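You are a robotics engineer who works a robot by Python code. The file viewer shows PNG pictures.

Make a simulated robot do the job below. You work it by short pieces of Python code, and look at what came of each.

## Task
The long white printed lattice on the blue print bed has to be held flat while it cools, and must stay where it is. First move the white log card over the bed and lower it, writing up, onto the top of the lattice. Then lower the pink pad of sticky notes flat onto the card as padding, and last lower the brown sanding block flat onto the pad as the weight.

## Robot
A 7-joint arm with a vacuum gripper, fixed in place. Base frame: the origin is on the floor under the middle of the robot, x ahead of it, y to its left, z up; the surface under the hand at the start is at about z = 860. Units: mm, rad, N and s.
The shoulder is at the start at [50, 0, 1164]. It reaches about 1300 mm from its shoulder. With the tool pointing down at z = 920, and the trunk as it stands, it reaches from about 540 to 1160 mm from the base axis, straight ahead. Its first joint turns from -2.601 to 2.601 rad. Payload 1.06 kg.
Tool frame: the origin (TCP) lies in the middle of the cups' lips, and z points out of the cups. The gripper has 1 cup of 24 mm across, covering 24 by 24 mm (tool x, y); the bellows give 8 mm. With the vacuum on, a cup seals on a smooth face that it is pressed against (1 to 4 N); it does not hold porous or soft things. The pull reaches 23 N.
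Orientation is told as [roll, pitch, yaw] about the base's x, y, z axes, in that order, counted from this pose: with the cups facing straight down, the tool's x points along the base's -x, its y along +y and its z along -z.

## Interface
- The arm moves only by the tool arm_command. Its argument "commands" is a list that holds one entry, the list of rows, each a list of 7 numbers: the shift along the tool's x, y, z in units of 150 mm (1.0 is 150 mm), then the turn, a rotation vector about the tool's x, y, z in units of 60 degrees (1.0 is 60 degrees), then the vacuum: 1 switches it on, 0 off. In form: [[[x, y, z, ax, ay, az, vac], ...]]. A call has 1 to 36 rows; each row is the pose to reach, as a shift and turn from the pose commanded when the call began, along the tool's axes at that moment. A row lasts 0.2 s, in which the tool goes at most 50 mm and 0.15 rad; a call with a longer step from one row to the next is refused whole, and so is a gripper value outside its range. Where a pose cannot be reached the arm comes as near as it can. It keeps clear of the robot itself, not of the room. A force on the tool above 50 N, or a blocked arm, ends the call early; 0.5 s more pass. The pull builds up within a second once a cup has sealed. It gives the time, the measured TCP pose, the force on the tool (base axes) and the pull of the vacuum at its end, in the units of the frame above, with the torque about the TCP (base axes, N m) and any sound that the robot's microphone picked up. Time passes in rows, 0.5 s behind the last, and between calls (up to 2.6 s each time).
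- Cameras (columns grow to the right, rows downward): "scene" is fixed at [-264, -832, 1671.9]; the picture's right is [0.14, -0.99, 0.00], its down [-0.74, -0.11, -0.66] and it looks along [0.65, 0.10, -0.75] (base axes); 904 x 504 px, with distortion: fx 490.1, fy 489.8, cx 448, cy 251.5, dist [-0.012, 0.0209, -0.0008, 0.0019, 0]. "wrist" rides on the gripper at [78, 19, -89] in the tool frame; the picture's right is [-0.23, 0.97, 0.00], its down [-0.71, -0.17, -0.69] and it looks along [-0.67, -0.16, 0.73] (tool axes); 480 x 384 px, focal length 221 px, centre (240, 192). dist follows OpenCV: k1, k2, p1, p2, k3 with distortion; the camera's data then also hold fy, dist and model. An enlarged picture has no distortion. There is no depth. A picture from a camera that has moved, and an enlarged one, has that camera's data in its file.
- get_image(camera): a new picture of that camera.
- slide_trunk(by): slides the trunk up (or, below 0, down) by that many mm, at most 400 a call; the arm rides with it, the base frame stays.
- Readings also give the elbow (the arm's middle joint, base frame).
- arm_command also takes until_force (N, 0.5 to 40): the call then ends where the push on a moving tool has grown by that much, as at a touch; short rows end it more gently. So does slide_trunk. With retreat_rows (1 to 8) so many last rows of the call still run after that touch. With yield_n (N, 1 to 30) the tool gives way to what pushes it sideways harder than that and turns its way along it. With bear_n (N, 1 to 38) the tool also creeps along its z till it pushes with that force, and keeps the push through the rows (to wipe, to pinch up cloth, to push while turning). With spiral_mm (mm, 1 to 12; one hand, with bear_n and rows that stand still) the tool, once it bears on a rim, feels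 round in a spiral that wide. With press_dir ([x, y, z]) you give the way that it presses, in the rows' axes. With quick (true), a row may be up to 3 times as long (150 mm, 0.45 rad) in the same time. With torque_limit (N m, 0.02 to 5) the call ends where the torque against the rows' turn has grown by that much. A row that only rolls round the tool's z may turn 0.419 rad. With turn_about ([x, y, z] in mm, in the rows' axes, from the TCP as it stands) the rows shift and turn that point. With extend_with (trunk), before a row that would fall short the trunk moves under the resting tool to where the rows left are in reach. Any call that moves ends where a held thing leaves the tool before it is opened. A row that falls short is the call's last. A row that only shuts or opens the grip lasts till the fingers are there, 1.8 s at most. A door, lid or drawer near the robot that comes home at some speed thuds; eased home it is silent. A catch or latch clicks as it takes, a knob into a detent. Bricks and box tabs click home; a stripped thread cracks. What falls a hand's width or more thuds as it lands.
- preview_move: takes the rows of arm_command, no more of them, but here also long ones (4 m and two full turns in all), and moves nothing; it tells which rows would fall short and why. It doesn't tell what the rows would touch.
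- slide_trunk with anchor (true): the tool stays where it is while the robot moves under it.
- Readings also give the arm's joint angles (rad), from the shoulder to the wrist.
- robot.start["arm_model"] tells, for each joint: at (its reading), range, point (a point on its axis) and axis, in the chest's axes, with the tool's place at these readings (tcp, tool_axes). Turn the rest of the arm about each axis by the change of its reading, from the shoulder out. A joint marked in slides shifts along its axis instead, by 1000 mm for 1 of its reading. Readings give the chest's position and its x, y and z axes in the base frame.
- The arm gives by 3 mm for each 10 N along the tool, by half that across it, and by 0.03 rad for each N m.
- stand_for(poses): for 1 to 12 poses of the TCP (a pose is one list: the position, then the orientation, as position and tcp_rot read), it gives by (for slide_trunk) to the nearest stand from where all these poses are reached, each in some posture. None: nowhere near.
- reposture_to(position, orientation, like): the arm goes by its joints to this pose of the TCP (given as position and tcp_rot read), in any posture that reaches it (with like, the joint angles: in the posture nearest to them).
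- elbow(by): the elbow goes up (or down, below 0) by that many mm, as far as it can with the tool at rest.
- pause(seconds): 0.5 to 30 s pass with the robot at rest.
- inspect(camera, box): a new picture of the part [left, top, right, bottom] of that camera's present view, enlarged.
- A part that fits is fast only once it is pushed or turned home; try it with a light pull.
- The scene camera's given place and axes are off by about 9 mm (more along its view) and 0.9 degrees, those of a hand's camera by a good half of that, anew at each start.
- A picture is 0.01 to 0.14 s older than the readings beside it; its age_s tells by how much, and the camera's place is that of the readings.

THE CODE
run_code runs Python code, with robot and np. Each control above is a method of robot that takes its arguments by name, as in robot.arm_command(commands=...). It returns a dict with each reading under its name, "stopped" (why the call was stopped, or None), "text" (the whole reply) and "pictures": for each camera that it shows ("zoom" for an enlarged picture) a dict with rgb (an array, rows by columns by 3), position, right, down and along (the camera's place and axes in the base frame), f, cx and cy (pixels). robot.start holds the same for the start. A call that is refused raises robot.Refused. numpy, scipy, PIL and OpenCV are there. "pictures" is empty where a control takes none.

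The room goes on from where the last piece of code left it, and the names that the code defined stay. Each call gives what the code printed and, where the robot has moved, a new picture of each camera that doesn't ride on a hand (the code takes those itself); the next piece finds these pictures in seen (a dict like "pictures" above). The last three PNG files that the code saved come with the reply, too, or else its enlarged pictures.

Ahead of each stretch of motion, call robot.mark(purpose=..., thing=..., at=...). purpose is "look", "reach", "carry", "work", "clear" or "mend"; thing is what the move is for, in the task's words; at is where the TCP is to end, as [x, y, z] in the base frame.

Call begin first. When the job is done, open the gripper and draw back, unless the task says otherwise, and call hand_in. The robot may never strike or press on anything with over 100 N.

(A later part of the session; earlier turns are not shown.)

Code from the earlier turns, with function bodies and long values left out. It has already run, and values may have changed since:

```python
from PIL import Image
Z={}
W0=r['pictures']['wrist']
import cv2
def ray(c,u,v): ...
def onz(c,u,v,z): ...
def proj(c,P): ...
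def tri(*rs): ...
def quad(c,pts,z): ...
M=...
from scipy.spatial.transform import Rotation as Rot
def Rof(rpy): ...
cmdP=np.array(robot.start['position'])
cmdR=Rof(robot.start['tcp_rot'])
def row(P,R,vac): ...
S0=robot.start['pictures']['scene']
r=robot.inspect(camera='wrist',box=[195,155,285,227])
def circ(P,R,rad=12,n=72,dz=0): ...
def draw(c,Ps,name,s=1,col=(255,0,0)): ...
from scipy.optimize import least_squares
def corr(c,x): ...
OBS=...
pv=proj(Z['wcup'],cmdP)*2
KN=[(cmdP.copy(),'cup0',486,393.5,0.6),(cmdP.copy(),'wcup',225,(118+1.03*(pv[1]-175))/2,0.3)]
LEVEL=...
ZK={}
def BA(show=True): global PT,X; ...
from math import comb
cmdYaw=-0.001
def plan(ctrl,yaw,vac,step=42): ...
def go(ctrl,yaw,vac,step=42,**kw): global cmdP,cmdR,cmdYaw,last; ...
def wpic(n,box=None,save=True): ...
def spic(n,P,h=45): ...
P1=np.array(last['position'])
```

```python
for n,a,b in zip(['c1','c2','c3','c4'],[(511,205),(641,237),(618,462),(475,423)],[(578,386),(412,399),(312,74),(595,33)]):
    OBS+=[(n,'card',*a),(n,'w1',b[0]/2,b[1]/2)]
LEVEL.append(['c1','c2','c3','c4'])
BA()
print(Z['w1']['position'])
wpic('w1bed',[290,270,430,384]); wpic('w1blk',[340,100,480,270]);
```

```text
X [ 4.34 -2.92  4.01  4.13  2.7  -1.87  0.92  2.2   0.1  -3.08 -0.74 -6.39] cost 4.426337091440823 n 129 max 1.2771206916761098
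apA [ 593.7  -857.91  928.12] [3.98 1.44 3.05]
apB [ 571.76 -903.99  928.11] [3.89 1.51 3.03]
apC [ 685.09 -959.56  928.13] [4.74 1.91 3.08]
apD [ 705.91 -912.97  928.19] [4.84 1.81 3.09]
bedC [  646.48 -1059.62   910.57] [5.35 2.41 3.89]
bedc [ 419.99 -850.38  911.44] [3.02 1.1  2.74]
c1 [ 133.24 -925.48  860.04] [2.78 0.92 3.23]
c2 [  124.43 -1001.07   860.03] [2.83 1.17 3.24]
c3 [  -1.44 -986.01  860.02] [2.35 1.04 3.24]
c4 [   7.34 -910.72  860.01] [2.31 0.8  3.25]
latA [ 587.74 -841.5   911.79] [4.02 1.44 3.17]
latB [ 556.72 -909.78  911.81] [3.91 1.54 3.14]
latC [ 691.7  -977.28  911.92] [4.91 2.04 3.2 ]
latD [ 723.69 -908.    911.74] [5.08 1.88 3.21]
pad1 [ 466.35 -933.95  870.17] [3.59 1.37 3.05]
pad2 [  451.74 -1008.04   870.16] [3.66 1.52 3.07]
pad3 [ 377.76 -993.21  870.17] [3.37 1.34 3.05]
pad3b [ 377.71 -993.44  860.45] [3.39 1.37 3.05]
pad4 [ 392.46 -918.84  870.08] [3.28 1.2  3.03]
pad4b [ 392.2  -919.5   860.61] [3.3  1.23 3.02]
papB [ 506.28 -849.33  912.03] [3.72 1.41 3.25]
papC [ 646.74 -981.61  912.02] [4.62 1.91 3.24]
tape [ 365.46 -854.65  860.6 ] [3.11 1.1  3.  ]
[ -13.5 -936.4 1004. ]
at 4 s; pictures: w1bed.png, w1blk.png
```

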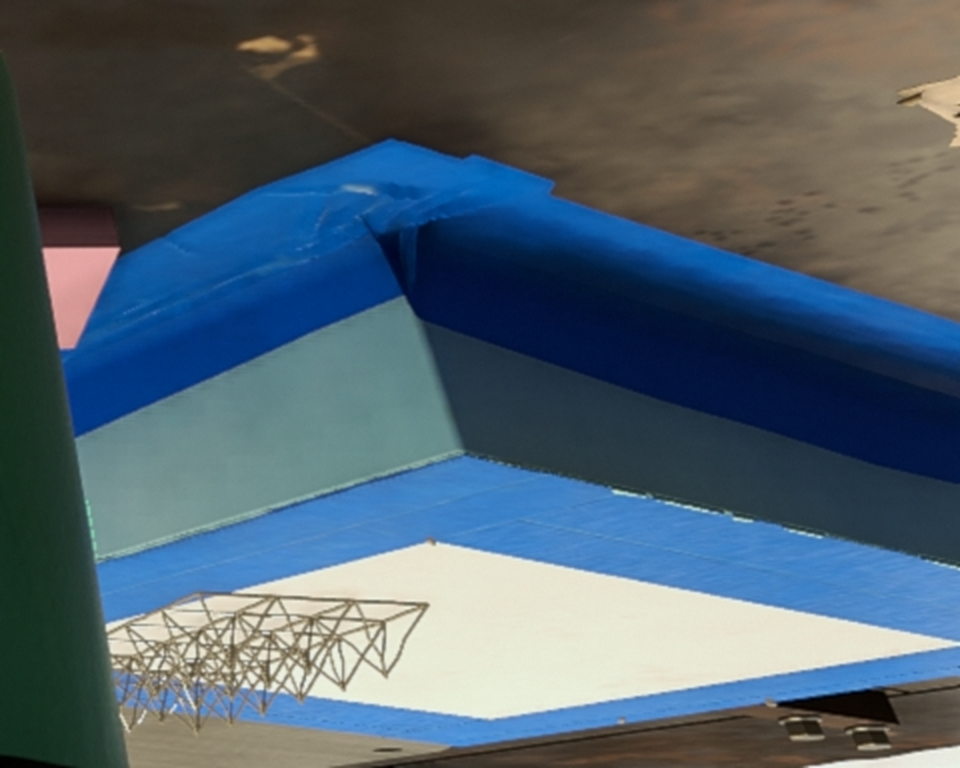

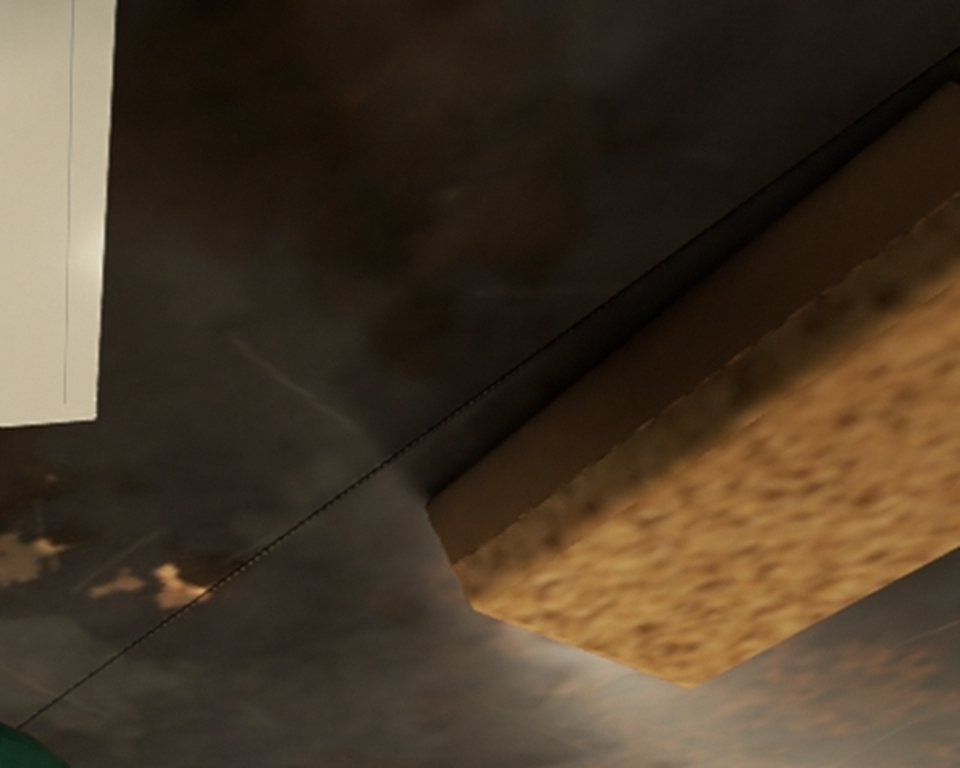

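```python
for n,(u,v) in dict(bedc=(464,451),papB=(432,541),latA=(428,604),latB=(200,593),apA=(385,676),tape=(391,139),pad4=(121,247)).items():
    OBS.append((n,'w1bed',u/2,v/2))
BA(False)
cc=np.mean([PT[k] for k in['c1','c2','c3','c4']],0);print(cc,np.mean([PT['ap'+k] for k in 'ABCD'],0))
assert np.linalg.norm(cc-[66,-956,860])<6
def touch(P,zfast,vac,force,slow=2.0):
    # straight down to P: quicker to zfast, then short rows till the touch
    global cmdP,last
    P=np.array(P,float)
    n=max(1,int(np.ceil((cmdP[2]-zfast)/5)))
    A=np.array([P[0],P[1],zfast])
    Ps=[cmdP+(A-cmdP)*k/n for k in range(1,n+1)] if cmdP[2]>zfast else []
    if not Ps: A=np.array([P[0],P[1],cmdP[2]])
    m=int(np.ceil((A[2]-P[2])/slow))
    Ps+=[A+(P-A)*k/m for k in range(1,m+1)]
    last=robot.arm_command(commands=[[row(p,cmdR,vac) for p in Ps]],until_force=force)
    print(last['text'])
    cmdP=np.array(last['position']) if last['stopped'] else P
    return last
robot.mark(purpose='reach',thing='white log card',at=[float(v) for v in cc])
touch([cc[0]-1,cc[1],852],868,0,2.5)
```

```text
X [ 5.02 -1.64  3.56  5.6   1.84 -1.57  0.74  2.14 -0.35 -3.85  0.89 -5.74] cost 6.425004011079925 n 143 max 1.1488558604287176
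[  65.64 -955.63  860.46] [ 640.28 -908.56  927.73]
t: 7.5
position: [67.3, -956.4, 857.9]
tcp_rot: [0.0, 0.001, -0.001]
ft_force: [-0.8, -0.4, 2.7]
moment: [0.01, 0.0, -0.01]
pull: 0.1
joint angles: [1.553, 1.452, 0.251, 0.232, 0.0, -1.452, -1.553]
elbow: [64.1, -856.3, 1061.8]
joints allow a turn about the tool's z of: [4.538, -1.396]
trunk travel left (down, up): [-659.0, 51.0]
chest position: [0.4, 0.0, 1164.9]
chest axes: [[1.0, 0.0, 0.0001], [0.0, 1.0, 0.0], [-0.0001, 0.0, 1.0]]
stopped in row 18: the force on the tool changed by as much as was asked; the commanded pose now lies on the row's line, as far along as the tool got
at 8 s; pictures: scene
```

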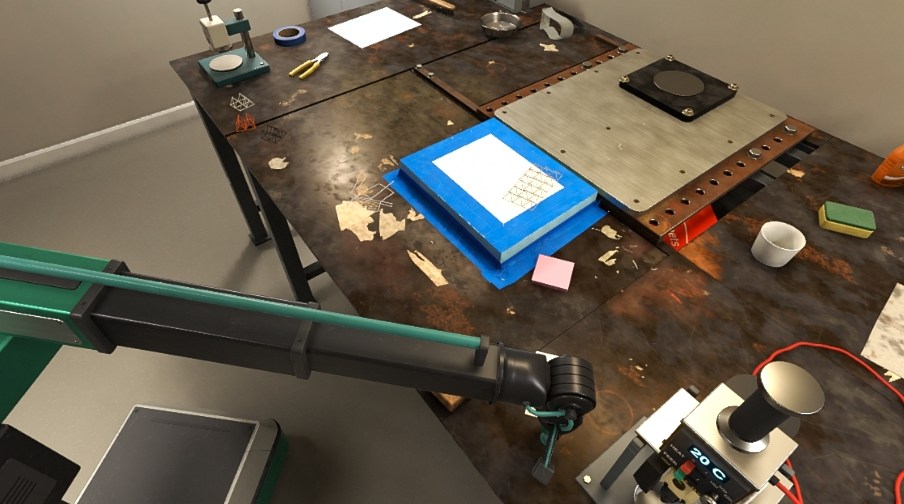

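```python
last=robot.arm_command(commands=[[[0,0,0,0,0,0,1]]*3]);print(last['text'])
Pg=np.array(last['position'])
wpic('w2');wpic('w2cup',[195,155,285,227]);
```

```text
t: 8.7
position: [66.7, -955.6, 856.9]
tcp_rot: [0.005, -0.002, 0.0]
ft_force: [-1.0, -2.5, 2.0]
mean force: [-0.64, -1.4, 1.92]
moment: [0.17, -0.16, 0.01]
pull: 23.3
joint angles: [1.553, 1.452, 0.251, 0.232, 0.003, -1.456, -1.555]
elbow: [61.7, -860.1, 1064.4]
joints allow a turn about the tool's z of: [4.538, -1.396]
trunk travel left (down, up): [-659.0, 51.0]
chest position: [0.3, 0.0, 1164.9]
chest axes: [[1.0, -0.0001, 0.0002], [0.0001, 1.0, 0.0], [-0.0002, 0.0, 1.0]]
at 9 s; pictures: scene, w2.png, w2cup.png
```

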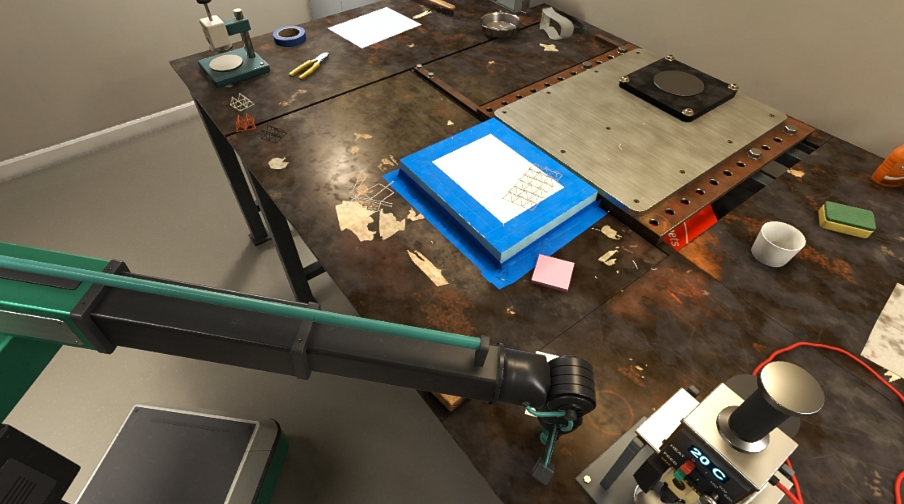

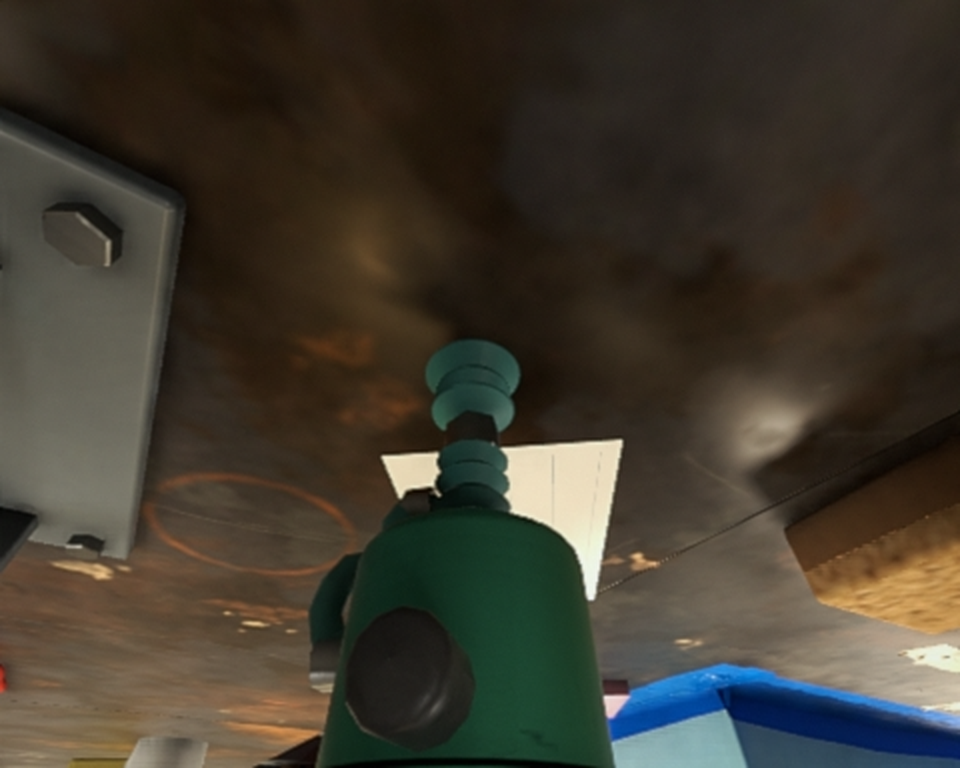

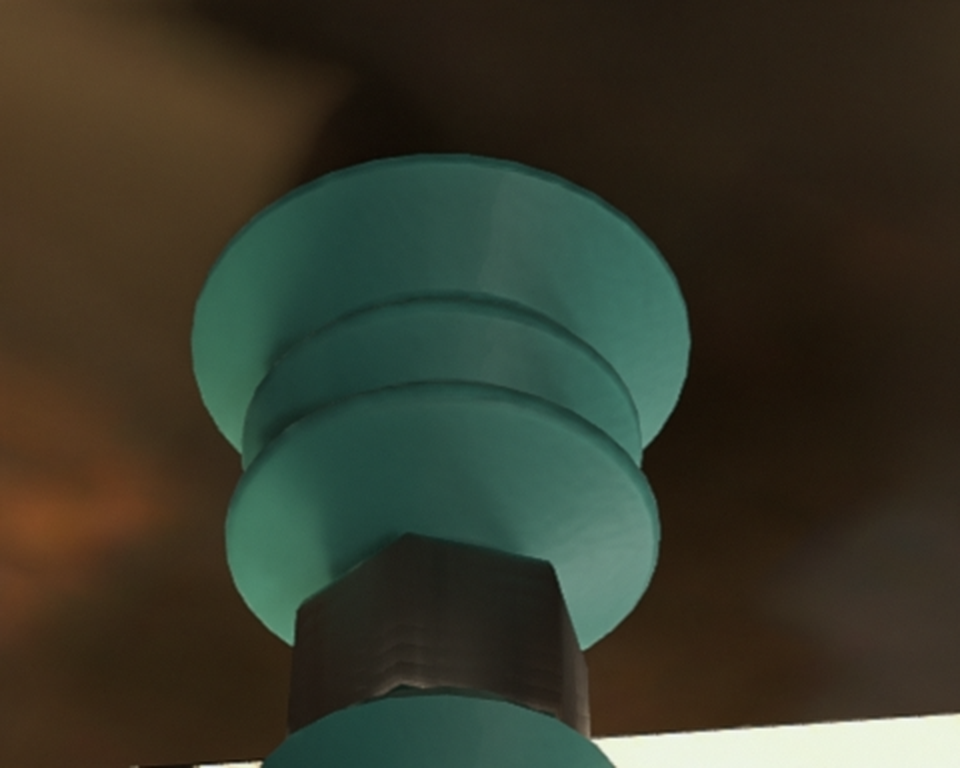

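```python
robot.mark(purpose='mend',thing='white log card',at=[float(v) for v in Pg])
last=robot.arm_command(commands=[[[0,0,0,0,0,0,0]]*2]);print(last['text'])
c=corr(Z['w2'],X)
Q=np.array([onz(c,u/2,v/2,860.3) for u,v in [(381,456),(623,439),(594,600)]]);print(Q,(Q[0]+Q[2])/2,np.linalg.norm(np.diff(Q,axis=0),axis=1))
wpic('w3');wpic('w3c',[175,200,325,320]);spic('s3',[160,-960,860],70);
```

```text
t: 9.7
position: [66.6, -955.8, 857.4]
tcp_rot: [-0.002, 0.0, -0.001]
ft_force: [-0.6, -0.6, 2.4]
mean force: [-0.63, -1.27, 1.68]
moment: [0.05, -0.01, -0.01]
pull: 0.1
joint angles: [1.553, 1.452, 0.251, 0.232, 0.0, -1.452, -1.553]
elbow: [64.6, -855.7, 1063.7]
joints allow a turn about the tool's z of: [4.538, -1.396]
trunk travel left (down, up): [-659.0, 51.0]
chest position: [0.4, 0.0, 1164.9]
chest axes: [[1.0, 0.0001, 0.0001], [-0.0001, 1.0, 0.0], [-0.0001, 0.0, 1.0]]
[[  95.33 -993.89  860.3 ]
 [ 104.78 -917.25  860.3 ]
 [ 234.81 -933.56  860.3 ]] [ 165.07 -963.72  860.3 ] [ 77.22 131.06]
at 10 s; pictures: scene, w3.png, w3c.png, s3.png
```

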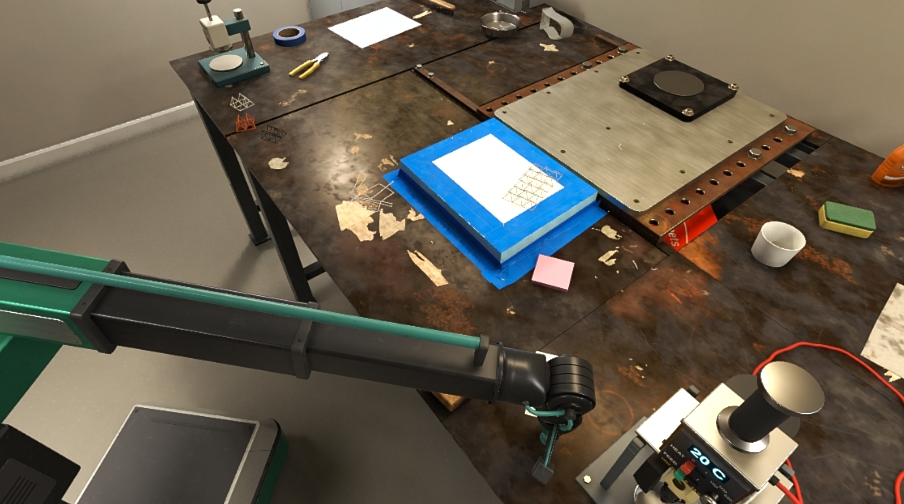

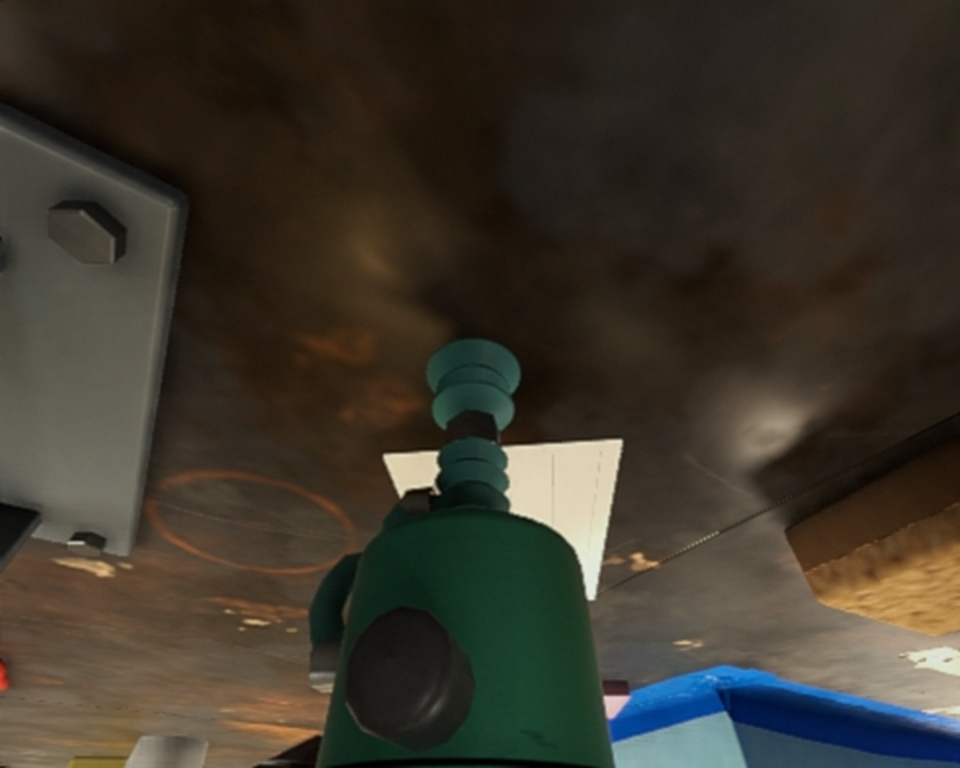

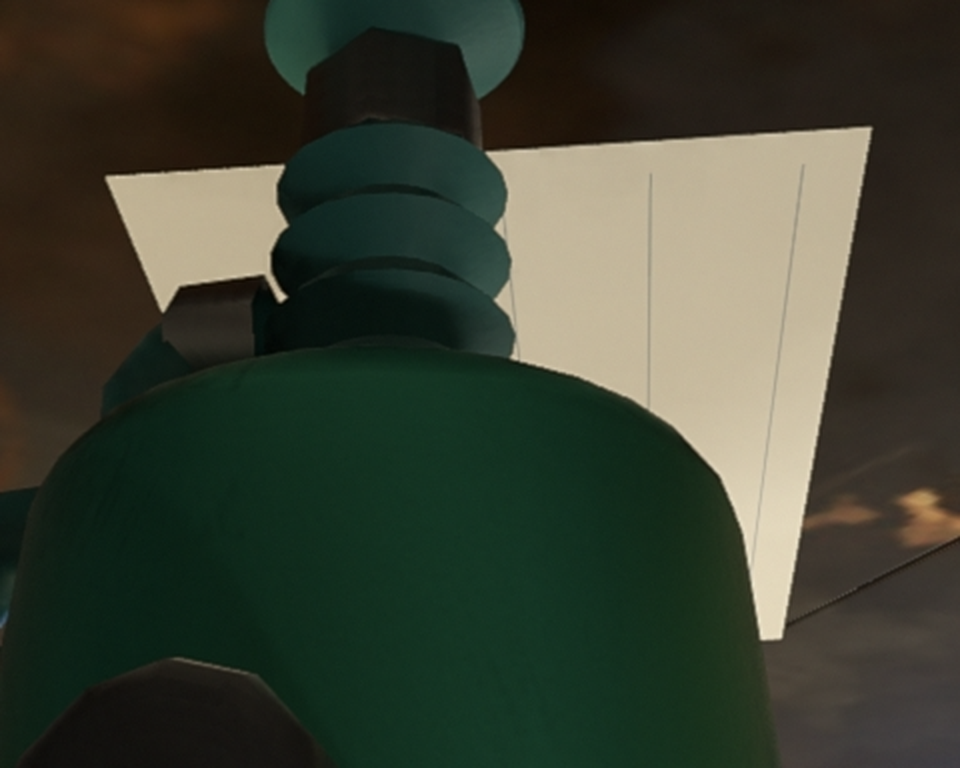

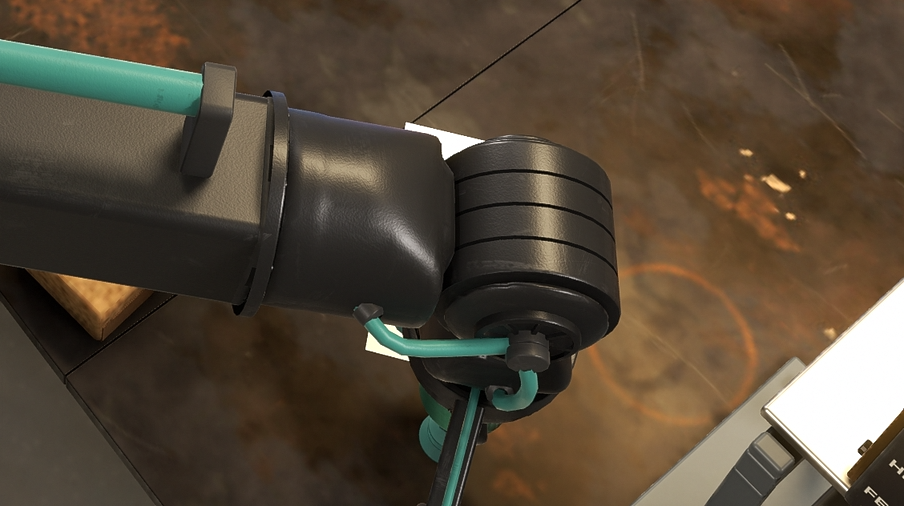

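```python
OBS+=[('d1','s3',406,122),('d4','s3',366,349),('d1','w3c',391,319),('d4','w3c',436,63)]
LEVEL[-1]+=['d1','d4']
BA()
c=corr(Z['w3c'],X)
d3=onz(c,52.5,88.5,PT['d4'][2]); cc=(d3+PT['d1'])/2;print(d3,cc)
assert np.linalg.norm(cc-[163,-963,860])<6
robot.mark(purpose='mend',thing='white log card',at=[float(v) for v in cc])
go([[cmdP[0],cmdP[1],900],[cc[0],cc[1],915],[cc[0],cc[1],876]],0,0,step=30)
wpic('w4');
```

```text
X [ 5.83 -1.97  3.87  5.04  0.6  -0.81  0.63  2.36 -0.67 -2.21  1.86 -5.77] cost 9.210735852671485 n 153 max 1.2480317342253109
apA [ 594.64 -857.52  927.2 ] [2.31 1.21 2.33]
apB [ 572.36 -903.43  927.26] [2.4  1.24 2.38]
apC [ 685.82 -958.91  927.25] [2.64 1.58 2.41]
apD [ 706.79 -912.28  927.31] [2.6  1.57 2.4 ]
bedC [  647.03 -1058.98   909.6 ] [3.89 2.01 3.38]
bedc [ 420.62 -849.96  910.08] [2.37 0.9  2.3 ]
c1 [ 132.02 -924.83  861.75] [2.46 0.81 2.63]
c2 [  123.16 -1000.06   861.77] [2.51 0.95 2.63]
c3 [  -2.08 -985.24  861.77] [2.19 0.85 2.63]
c4 [   6.67 -910.4   861.69] [2.16 0.74 2.64]
d1 [ 229.6  -932.71  861.9 ] [2.68 0.74 2.54]
d4 [ 104.1  -917.06  861.79] [2.38 0.66 2.62]
latA [ 588.08 -840.77  911.35] [2.29 1.21 2.34]
latB [ 556.78 -908.9   911.45] [2.39 1.17 2.35]
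latC [ 691.95 -976.41  911.41] [2.7  1.64 2.42]
latD [ 724.1  -907.12  911.25] [2.65 1.63 2.41]
pad1 [ 466.42 -933.2   869.67] [2.65 1.14 2.46]
pad2 [  451.76 -1007.27   869.64] [2.75 1.21 2.47]
pad3 [ 377.73 -992.5   869.68] [2.66 1.03 2.46]
pad3b [ 377.64 -992.68  860.02] [2.68 1.09 2.46]
pad4 [ 392.47 -918.2   869.63] [2.54 0.93 2.4 ]
pad4b [ 392.15 -918.77  860.2 ] [2.58 1.02 2.44]
papB [ 506.73 -848.4   910.97] [2.5  1.12 2.35]
papC [ 647.48 -981.01  911.02] [2.76 1.58 2.44]
tape [ 365.48 -854.09  860.2 ] [2.46 0.88 2.38]
[  94.68 -992.38  861.79] [ 162.14 -962.54  861.85]
t: 11.3
position: [162.4, -961.7, 875.5]
tcp_rot: [-0.004, 0.0, -0.001]
ft_force: [0.3, 0.8, -0.5]
moment: [0.02, 0.01, 0.0]
pull: 0.2
joint angles: [1.454, 1.473, 0.257, 0.237, 0.0, -1.471, -1.454]
elbow: [150.9, -861.2, 1076.1]
joints allow a turn about the tool's z of: [4.363, -1.396]
trunk travel left (down, up): [-659.0, 51.0]
chest position: [0.4, -0.2, 1164.9]
chest axes: [[1.0, -0.0001, 0.0001], [0.0001, 1.0, 0.0001], [-0.0001, -0.0001, 1.0]]
at 11 s; pictures: scene, w4.png
```

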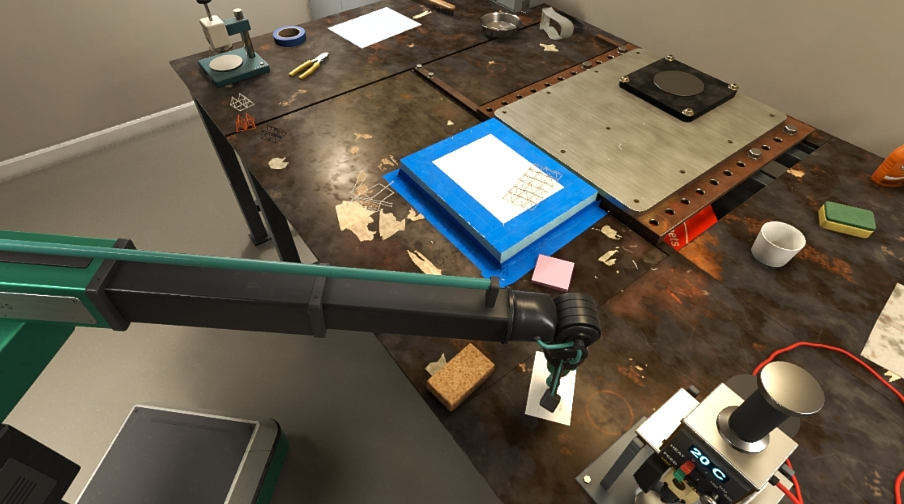

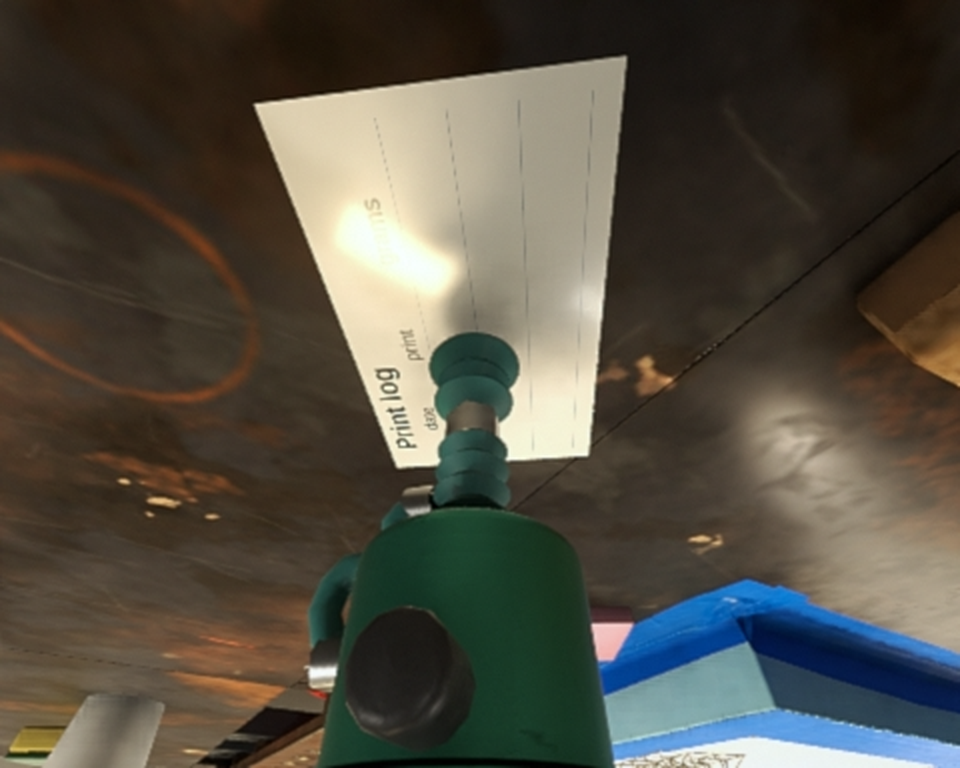

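```python
Q=quad(corr(Z['w4'],X),np.array([(589,456),(397,468),(254,104),(627,55)])/2,860.5)
cc=Q.mean(0)
robot.mark(purpose='reach',thing='white log card',at=[float(v) for v in cc])
touch([cc[0],cc[1],853],866,0,2.5)
c=wpic('w5')
patch=c['rgb'][130:160,220:260].mean();print(patch)
if patch>110 and last['stopped']:
    last=robot.arm_command(commands=[[[0,0,0,0,0,0,1]]*2]);print(last['text'])
    Pg=np.array(last['position']);wpic('w5')
```

```text
ctr [ 164.44 -963.84  860.5 ] len [ 77.47 128.9   76.78 128.87] ang [-97.04 172.71  82.94  -6.98]
t: 13.7
position: [163.4, -962.5, 856.6]
tcp_rot: [-0.004, 0.0, -0.001]
ft_force: [0.2, -0.5, 1.5]
moment: [0.03, 0.0, 0.02]
pull: 0.1
joint angles: [1.454, 1.454, 0.257, 0.239, 0.0, -1.452, -1.454]
elbow: [150.9, -863.8, 1061.7]
joints allow a turn about the tool's z of: [4.363, -1.396]
trunk travel left (down, up): [-659.0, 51.0]
chest position: [0.4, 0.1, 1164.9]
chest axes: [[1.0, 0.0, 0.0001], [0.0, 1.0, -0.0001], [-0.0001, 0.0001, 1.0]]
stopped in row 9: the force on the tool changed by as much as was asked; the commanded pose now lies on the row's line, as far along as the tool got
147.97916666666666
t: 14.6
position: [163.4, -962.5, 857.0]
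tcp_rot: [-0.004, 0.0, -0.001]
ft_force: [0.0, -0.8, 1.3]
mean force: [0.58, -0.3, 1.94]
moment: [-0.01, 0.02, 0.02]
pull: 8.4
joint angles: [1.454, 1.454, 0.257, 0.239, 0.0, -1.454, -1.454]
elbow: [150.9, -863.8, 1061.7]
joints allow a turn about the tool's z of: [4.363, -1.396]
trunk travel left (down, up): [-659.0, 51.0]
chest position: [0.4, 0.0, 1164.9]
chest axes: [[1.0, 0.0, 0.0001], [0.0, 1.0, -0.0001], [-0.0001, 0.0001, 1.0]]
at 15 s; pictures: scene, w5.png
```

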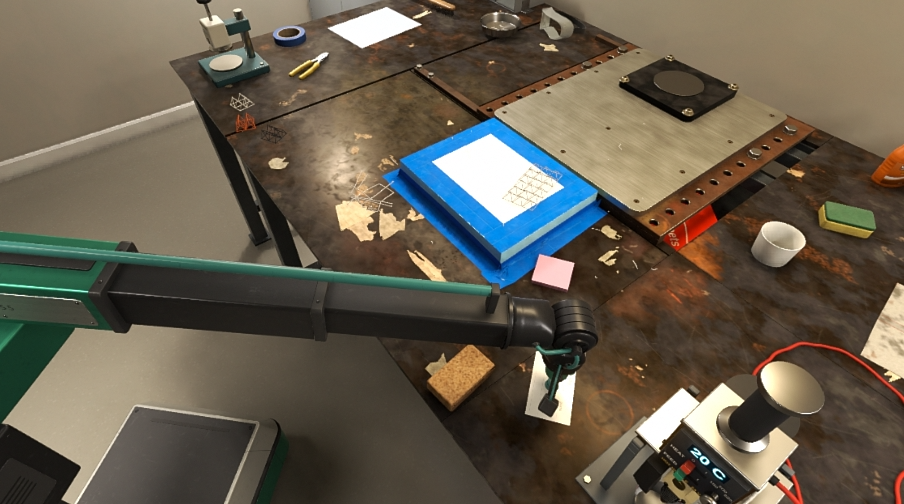

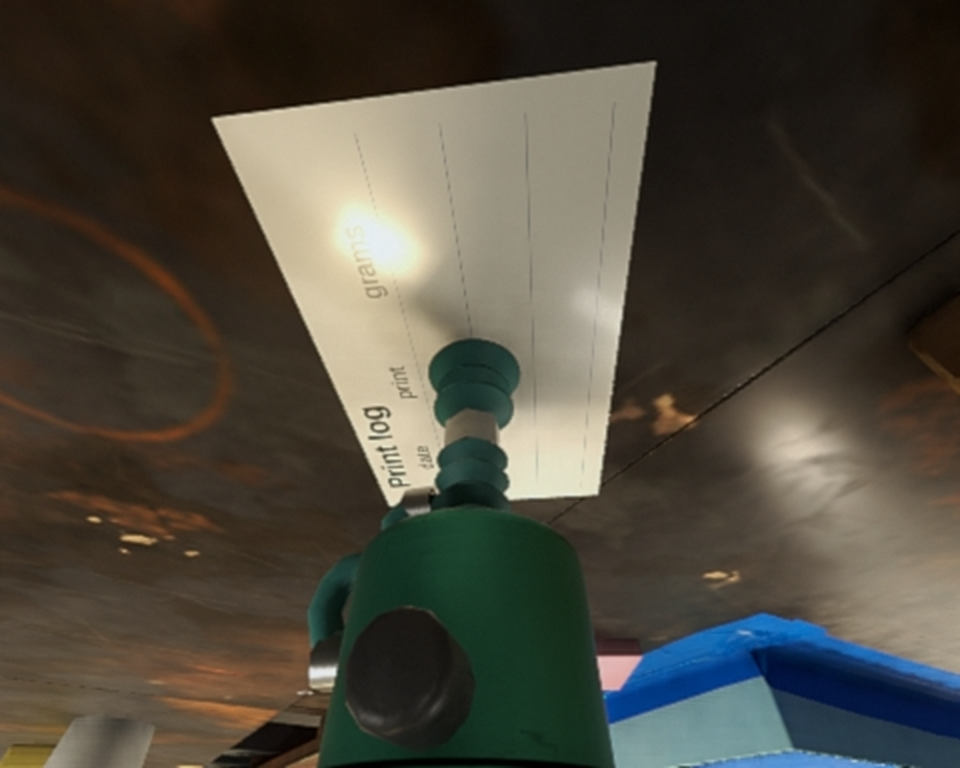

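```python
LC=np.mean([PT['ap'+k] for k in 'ABCD'],0);print(LC)
robot.mark(purpose='carry',thing='white log card',at=[float(v) for v in LC])
go([[cmdP[0],cmdP[1],1000],[570,-915,1050],[LC[0],LC[1],958]],-0.335,1,step=38)
wpic('w6');spic('s6',LC,45);wpic('w6a',[120,0,340,110]);
```

```text
[ 639.9  -908.04  927.26]
t: 18.9
position: [640.3, -908.6, 959.4]
tcp_rot: [0.002, 0.002, -0.337]
ft_force: [0.8, 0.1, -0.5]
moment: [-0.01, 0.0, 0.04]
pull: 7.4
joint angles: [0.995, 1.56, 0.309, 0.293, 0.0, -1.56, -0.66]
elbow: [585.0, -825.1, 1152.9]
joints allow a turn about the tool's z of: [3.665, -2.269]
trunk travel left (down, up): [-659.0, 51.0]
chest position: [0.5, -0.1, 1164.9]
chest axes: [[1.0, 0.0, 0.0], [0.0, 1.0, 0.0001], [0.0, -0.0001, 1.0]]
at 19 s; pictures: scene, w6.png, s6.png, w6a.png
```

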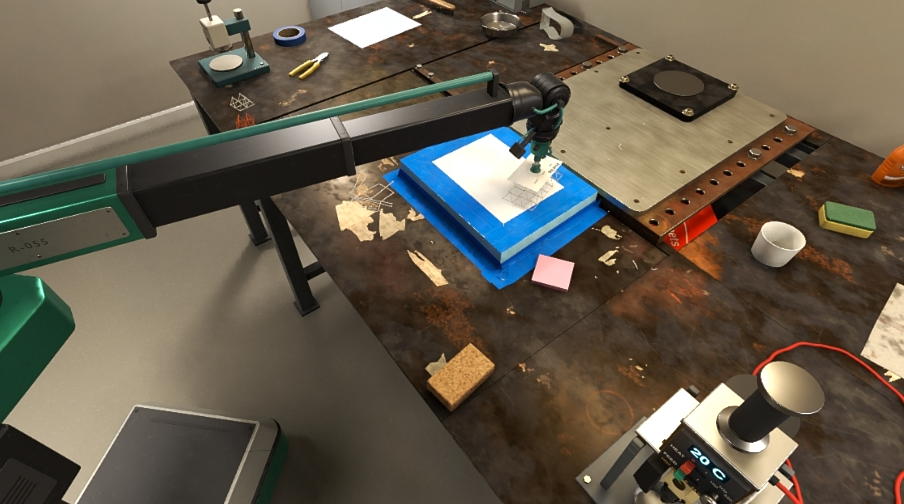

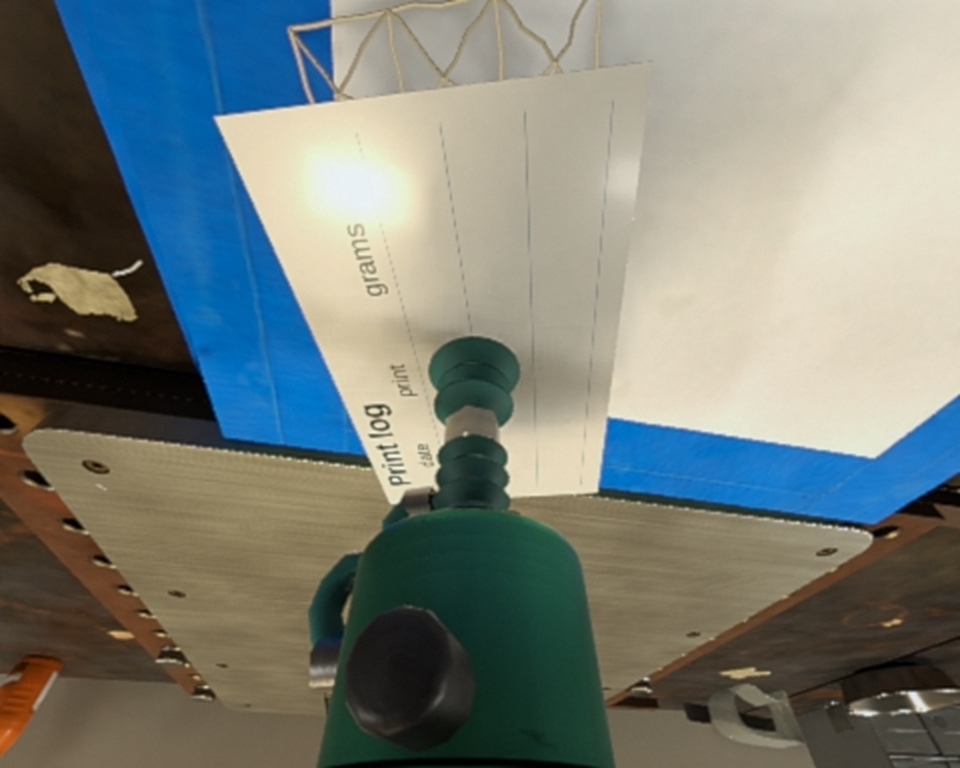

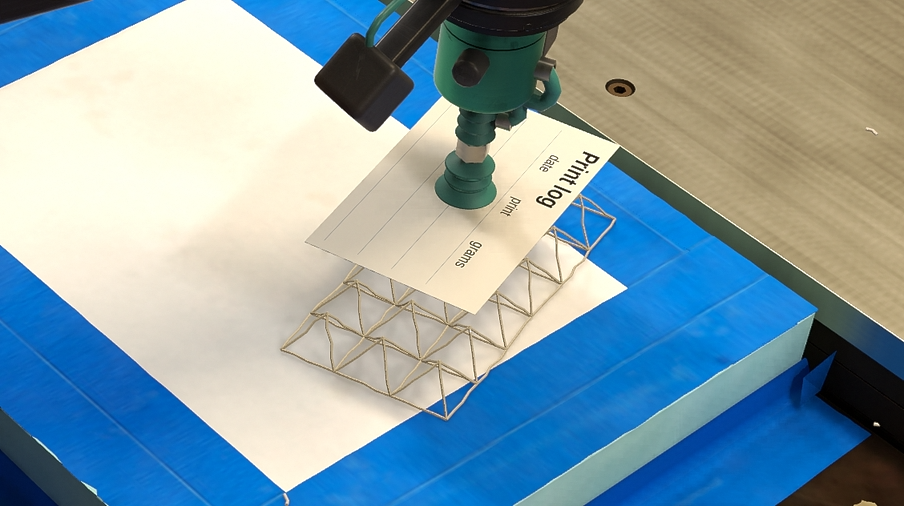

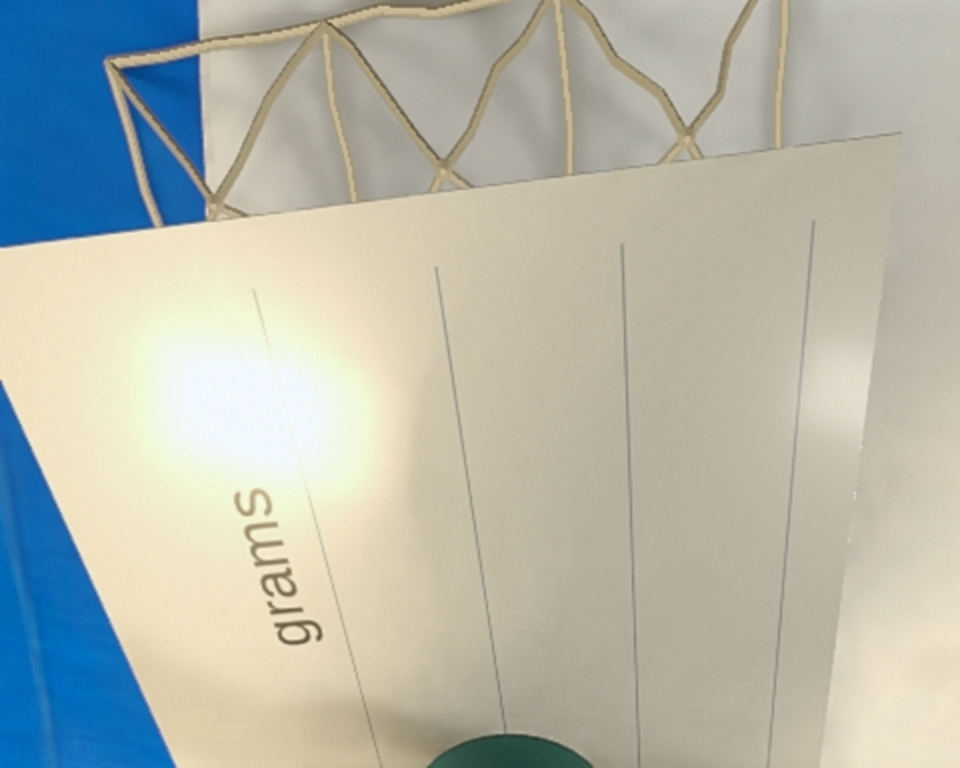

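```python
P6=np.array(last['position'])
OBS+=[('latB','w6a',111/2,63/2),('apB','w6a',217/2,207/2),('apA','w6a',686/2,139/2),('apM','w6a',444/2,171/2),('apM','lat',371,316),
('bedC','w6',222/2,438/2),
('h4','s6',304,241),('h3','s6',474,315),('h2','s6',620,144),('h4','w6a',902/2,131/2),('h3','w6',214/2,116/2)]
LEVEL[1].append('apM');LEVEL[0]+=['papB','papC']
KN.append((P6+[0,0,1.7],'s6',466,190,0.8))
BA()
hz=(PT['h3'][2]+PT['h4'][2])/2
h2=onz(corr(Z['s6'],X),620,144,hz)
HC=(h2+PT['h4'])/2; LC=np.mean([PT['ap'+k] for k in 'ABCD'],0)
print('card',HC,'lat',LC,np.mean([PT['lat'+k] for k in 'ABCD'],0), 'tcp',P6)
e=h2-PT['h3'];print(np.degrees(np.arctan2(e[1],e[0])),np.linalg.norm(e),np.linalg.norm(PT['h3']-PT['h4']))
e=PT['apC']+PT['apD']-PT['apA']-PT['apB'];print(np.degrees(np.arctan2(e[1],e[0])))
```

```text
X [ 5.26 -0.21  1.73  6.86  1.32  0.89  0.94  2.45 -3.99 -2.44 -0.4  -5.04] cost 11.550941183923044 n 178 max 1.341408611530155
apA [ 592.59 -858.2   929.51] [1.08 0.62 1.24]
apB [ 570.45 -904.02  929.44] [1.06 0.6  1.23]
apC [ 683.71 -959.77  929.56] [1.49 0.83 1.31]
apD [ 704.83 -913.18  929.6 ] [1.51 0.81 1.31]
apM [ 581.2  -881.11  929.54] [1.06 0.63 1.27]
bedC [  642.29 -1058.89   914.22] [1.51 1.26 1.59]
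bedc [ 418.36 -850.23  912.49] [1.29 0.56 1.3 ]
c1 [ 129.71 -924.49  864.39] [1.45 0.7  1.52]
c2 [ 120.71 -999.56  864.42] [1.44 0.8  1.52]
c3 [  -4.3  -984.54  864.4 ] [1.19 0.65 1.52]
c4 [   4.59 -909.84  864.33] [1.23 0.58 1.53]
d1 [ 227.14 -932.51  864.52] [1.56 0.59 1.41]
d4 [ 101.81 -916.63  864.43] [1.39 0.53 1.48]
h3 [ 560.72 -913.51  963.89] [1.09 0.63 1.26]
h4 [ 594.44 -845.96  964.53] [1.12 0.67 1.56]
latA [ 586.03 -841.36  913.7 ] [1.34 0.67 1.28]
latB [ 554.16 -909.22  913.95] [1.09 0.6  1.21]
latC [ 689.71 -977.25  913.8 ] [1.55 0.89 1.33]
latD [ 722.08 -908.02  913.61] [1.59 0.86 1.34]
pad1 [ 463.89 -933.49  872.31] [1.35 0.72 1.34]
pad2 [  449.03 -1007.46   872.33] [1.34 0.78 1.32]
pad3 [ 375.01 -992.55  872.36] [1.26 0.72 1.31]
pad3b [ 374.96 -992.75  862.66] [1.28 0.75 1.35]
pad4 [ 389.96 -918.37  872.25] [1.26 0.6  1.26]
pad4b [ 389.67 -918.93  862.79] [1.3  0.69 1.36]
papB [ 504.29 -848.87  913.59] [1.51 0.71 1.28]
papC [ 644.87 -981.63  913.69] [1.46 0.85 1.3 ]
tape [ 363.15 -854.26  862.75] [1.27 0.58 1.3 ]
card [ 634.81 -908.13  964.37] lat [ 637.9  -908.79  929.53] [ 638.   -908.96  913.77] tcp [ 640.3 -908.6  959.4]
-26.38482565730228 127.77351201100089 75.49908877390719
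-26.15430226470065
at 19 s; pictures: none, as the robot has not moved
```

```python
ZK.update(c1=860.4,d4=860.4,h3=961.3,h4=961.3)
BA()
hz=(PT['h3'][2]+PT['h4'][2])/2
h2=onz(corr(Z['s6'],X),620,144,hz)
HC=(h2+PT['h4'])/2; LC=np.mean([PT['ap'+k] for k in 'ABCD'],0)
print('card',HC,'lat',LC,LC-HC, 'tcp',P6)
wpic('w6cup',[195,155,285,227]);
```

```text
X [ 2.28 -2.09  5.28  4.91  5.29  0.1   1.28  2.1   0.06 -3.39 -1.85 -4.7 ] cost 15.171868891482514 n 182 max 1.4033350091351027
apA [ 594.92 -859.37  926.82] [0.65 0.47 0.69]
apB [ 572.77 -905.04  926.85] [0.63 0.48 0.71]
apC [ 686.17 -961.04  926.92] [1.18 0.71 0.82]
apD [ 707.23 -914.42  926.95] [1.23 0.69 0.83]
apM [ 583.48 -882.23  926.92] [0.64 0.49 0.78]
bedC [  644.54 -1060.14   911.67] [1.26 1.19 1.26]
bedc [ 421.   -851.08  909.56] [0.86 0.48 0.7 ]
c1 [ 132.77 -925.06  860.61] [0.89 0.68 0.49]
c2 [  123.65 -1000.35   860.78] [0.94 0.76 0.7 ]
c3 [  -1.69 -985.08  860.76] [0.71 0.64 0.7 ]
c4 [   7.31 -910.16  860.67] [0.72 0.58 0.71]
d1 [ 230.3  -933.18  861.1 ] [1.05 0.56 0.62]
d4 [ 104.93 -917.07  860.71] [0.75 0.53 0.49]
h3 [ 563.06 -914.36  961.34] [0.65 0.51 0.5 ]
h4 [ 596.85 -847.12  961.43] [0.59 0.52 0.55]
latA [ 588.56 -842.46  910.9 ] [0.97 0.56 0.71]
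latB [ 556.54 -910.28  911.24] [0.65 0.46 0.64]
latC [ 692.35 -978.65  911.03] [1.22 0.75 0.81]
latD [ 724.63 -909.37  910.83] [1.28 0.72 0.82]
pad1 [ 466.44 -934.53  869.52] [0.97 0.63 0.83]
pad2 [  451.6  -1008.6    869.54] [0.95 0.68 0.82]
pad3 [ 377.53 -993.52  869.59] [0.86 0.65 0.8 ]
pad3b [ 377.52 -993.78  859.82] [0.89 0.67 0.83]
pad4 [ 392.5  -919.28  869.43] [0.86 0.52 0.69]
pad4b [ 392.23 -919.87  859.94] [0.9  0.61 0.85]
papB [ 506.83 -849.87  910.77] [1.19 0.62 0.7 ]
papC [ 647.52 -982.96  910.9 ] [1.1  0.72 0.76]
tape [ 365.74 -855.13  859.85] [0.86 0.5  0.71]
card [ 637.39 -909.29  961.41] lat [ 640.27 -909.97  926.88] [  2.88  -0.67 -34.52] tcp [ 640.3 -908.6  959.4]
at 19 s; pictures: w6cup.png
```

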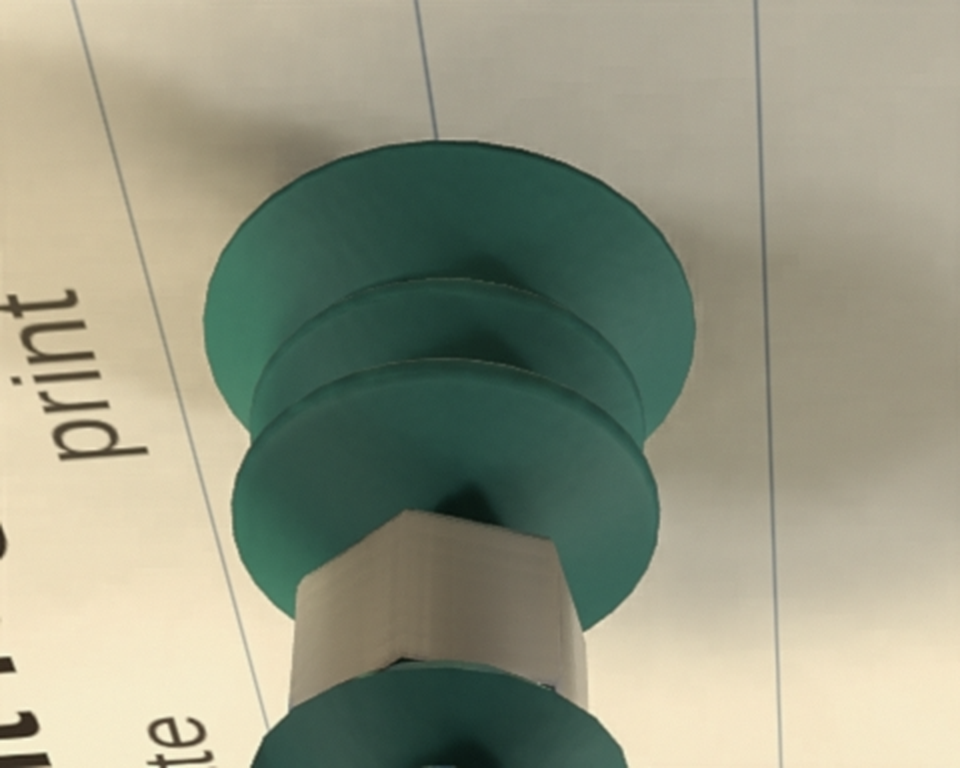

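```python
T=cmdP+[2.6,-0.7,0];T[2]=923.0
robot.mark(purpose='carry',thing='white log card',at=[float(T[0]),float(T[1]),926])
touch(T,930,1,1.2,slow=1.0)
wpic('w7');spic('s7',LC,45);wpic('w7cup',[195,155,285,227]);
```

```text
t: 21.9
position: [642.6, -908.5, 926.5]
tcp_rot: [0.002, -0.001, -0.332]
ft_force: [-0.2, -0.5, 0.7]
moment: [0.03, -0.02, -0.01]
pull: 7.9
joint angles: [0.993, 1.529, 0.311, 0.295, 0.002, -1.531, -0.658]
elbow: [591.1, -825.9, 1125.3]
joints allow a turn about the tool's z of: [3.665, -2.269]
trunk travel left (down, up): [-659.0, 51.0]
chest position: [0.4, 0.0, 1164.9]
chest axes: [[1.0, 0.0, 0.0001], [0.0, 1.0, 0.0], [-0.0001, 0.0, 1.0]]
stopped in row 12: the force on the tool changed by as much as was asked; the commanded pose now lies on the row's line, as far along as the tool got
at 22 s; pictures: scene, w7.png, s7.png, w7cup.png
```

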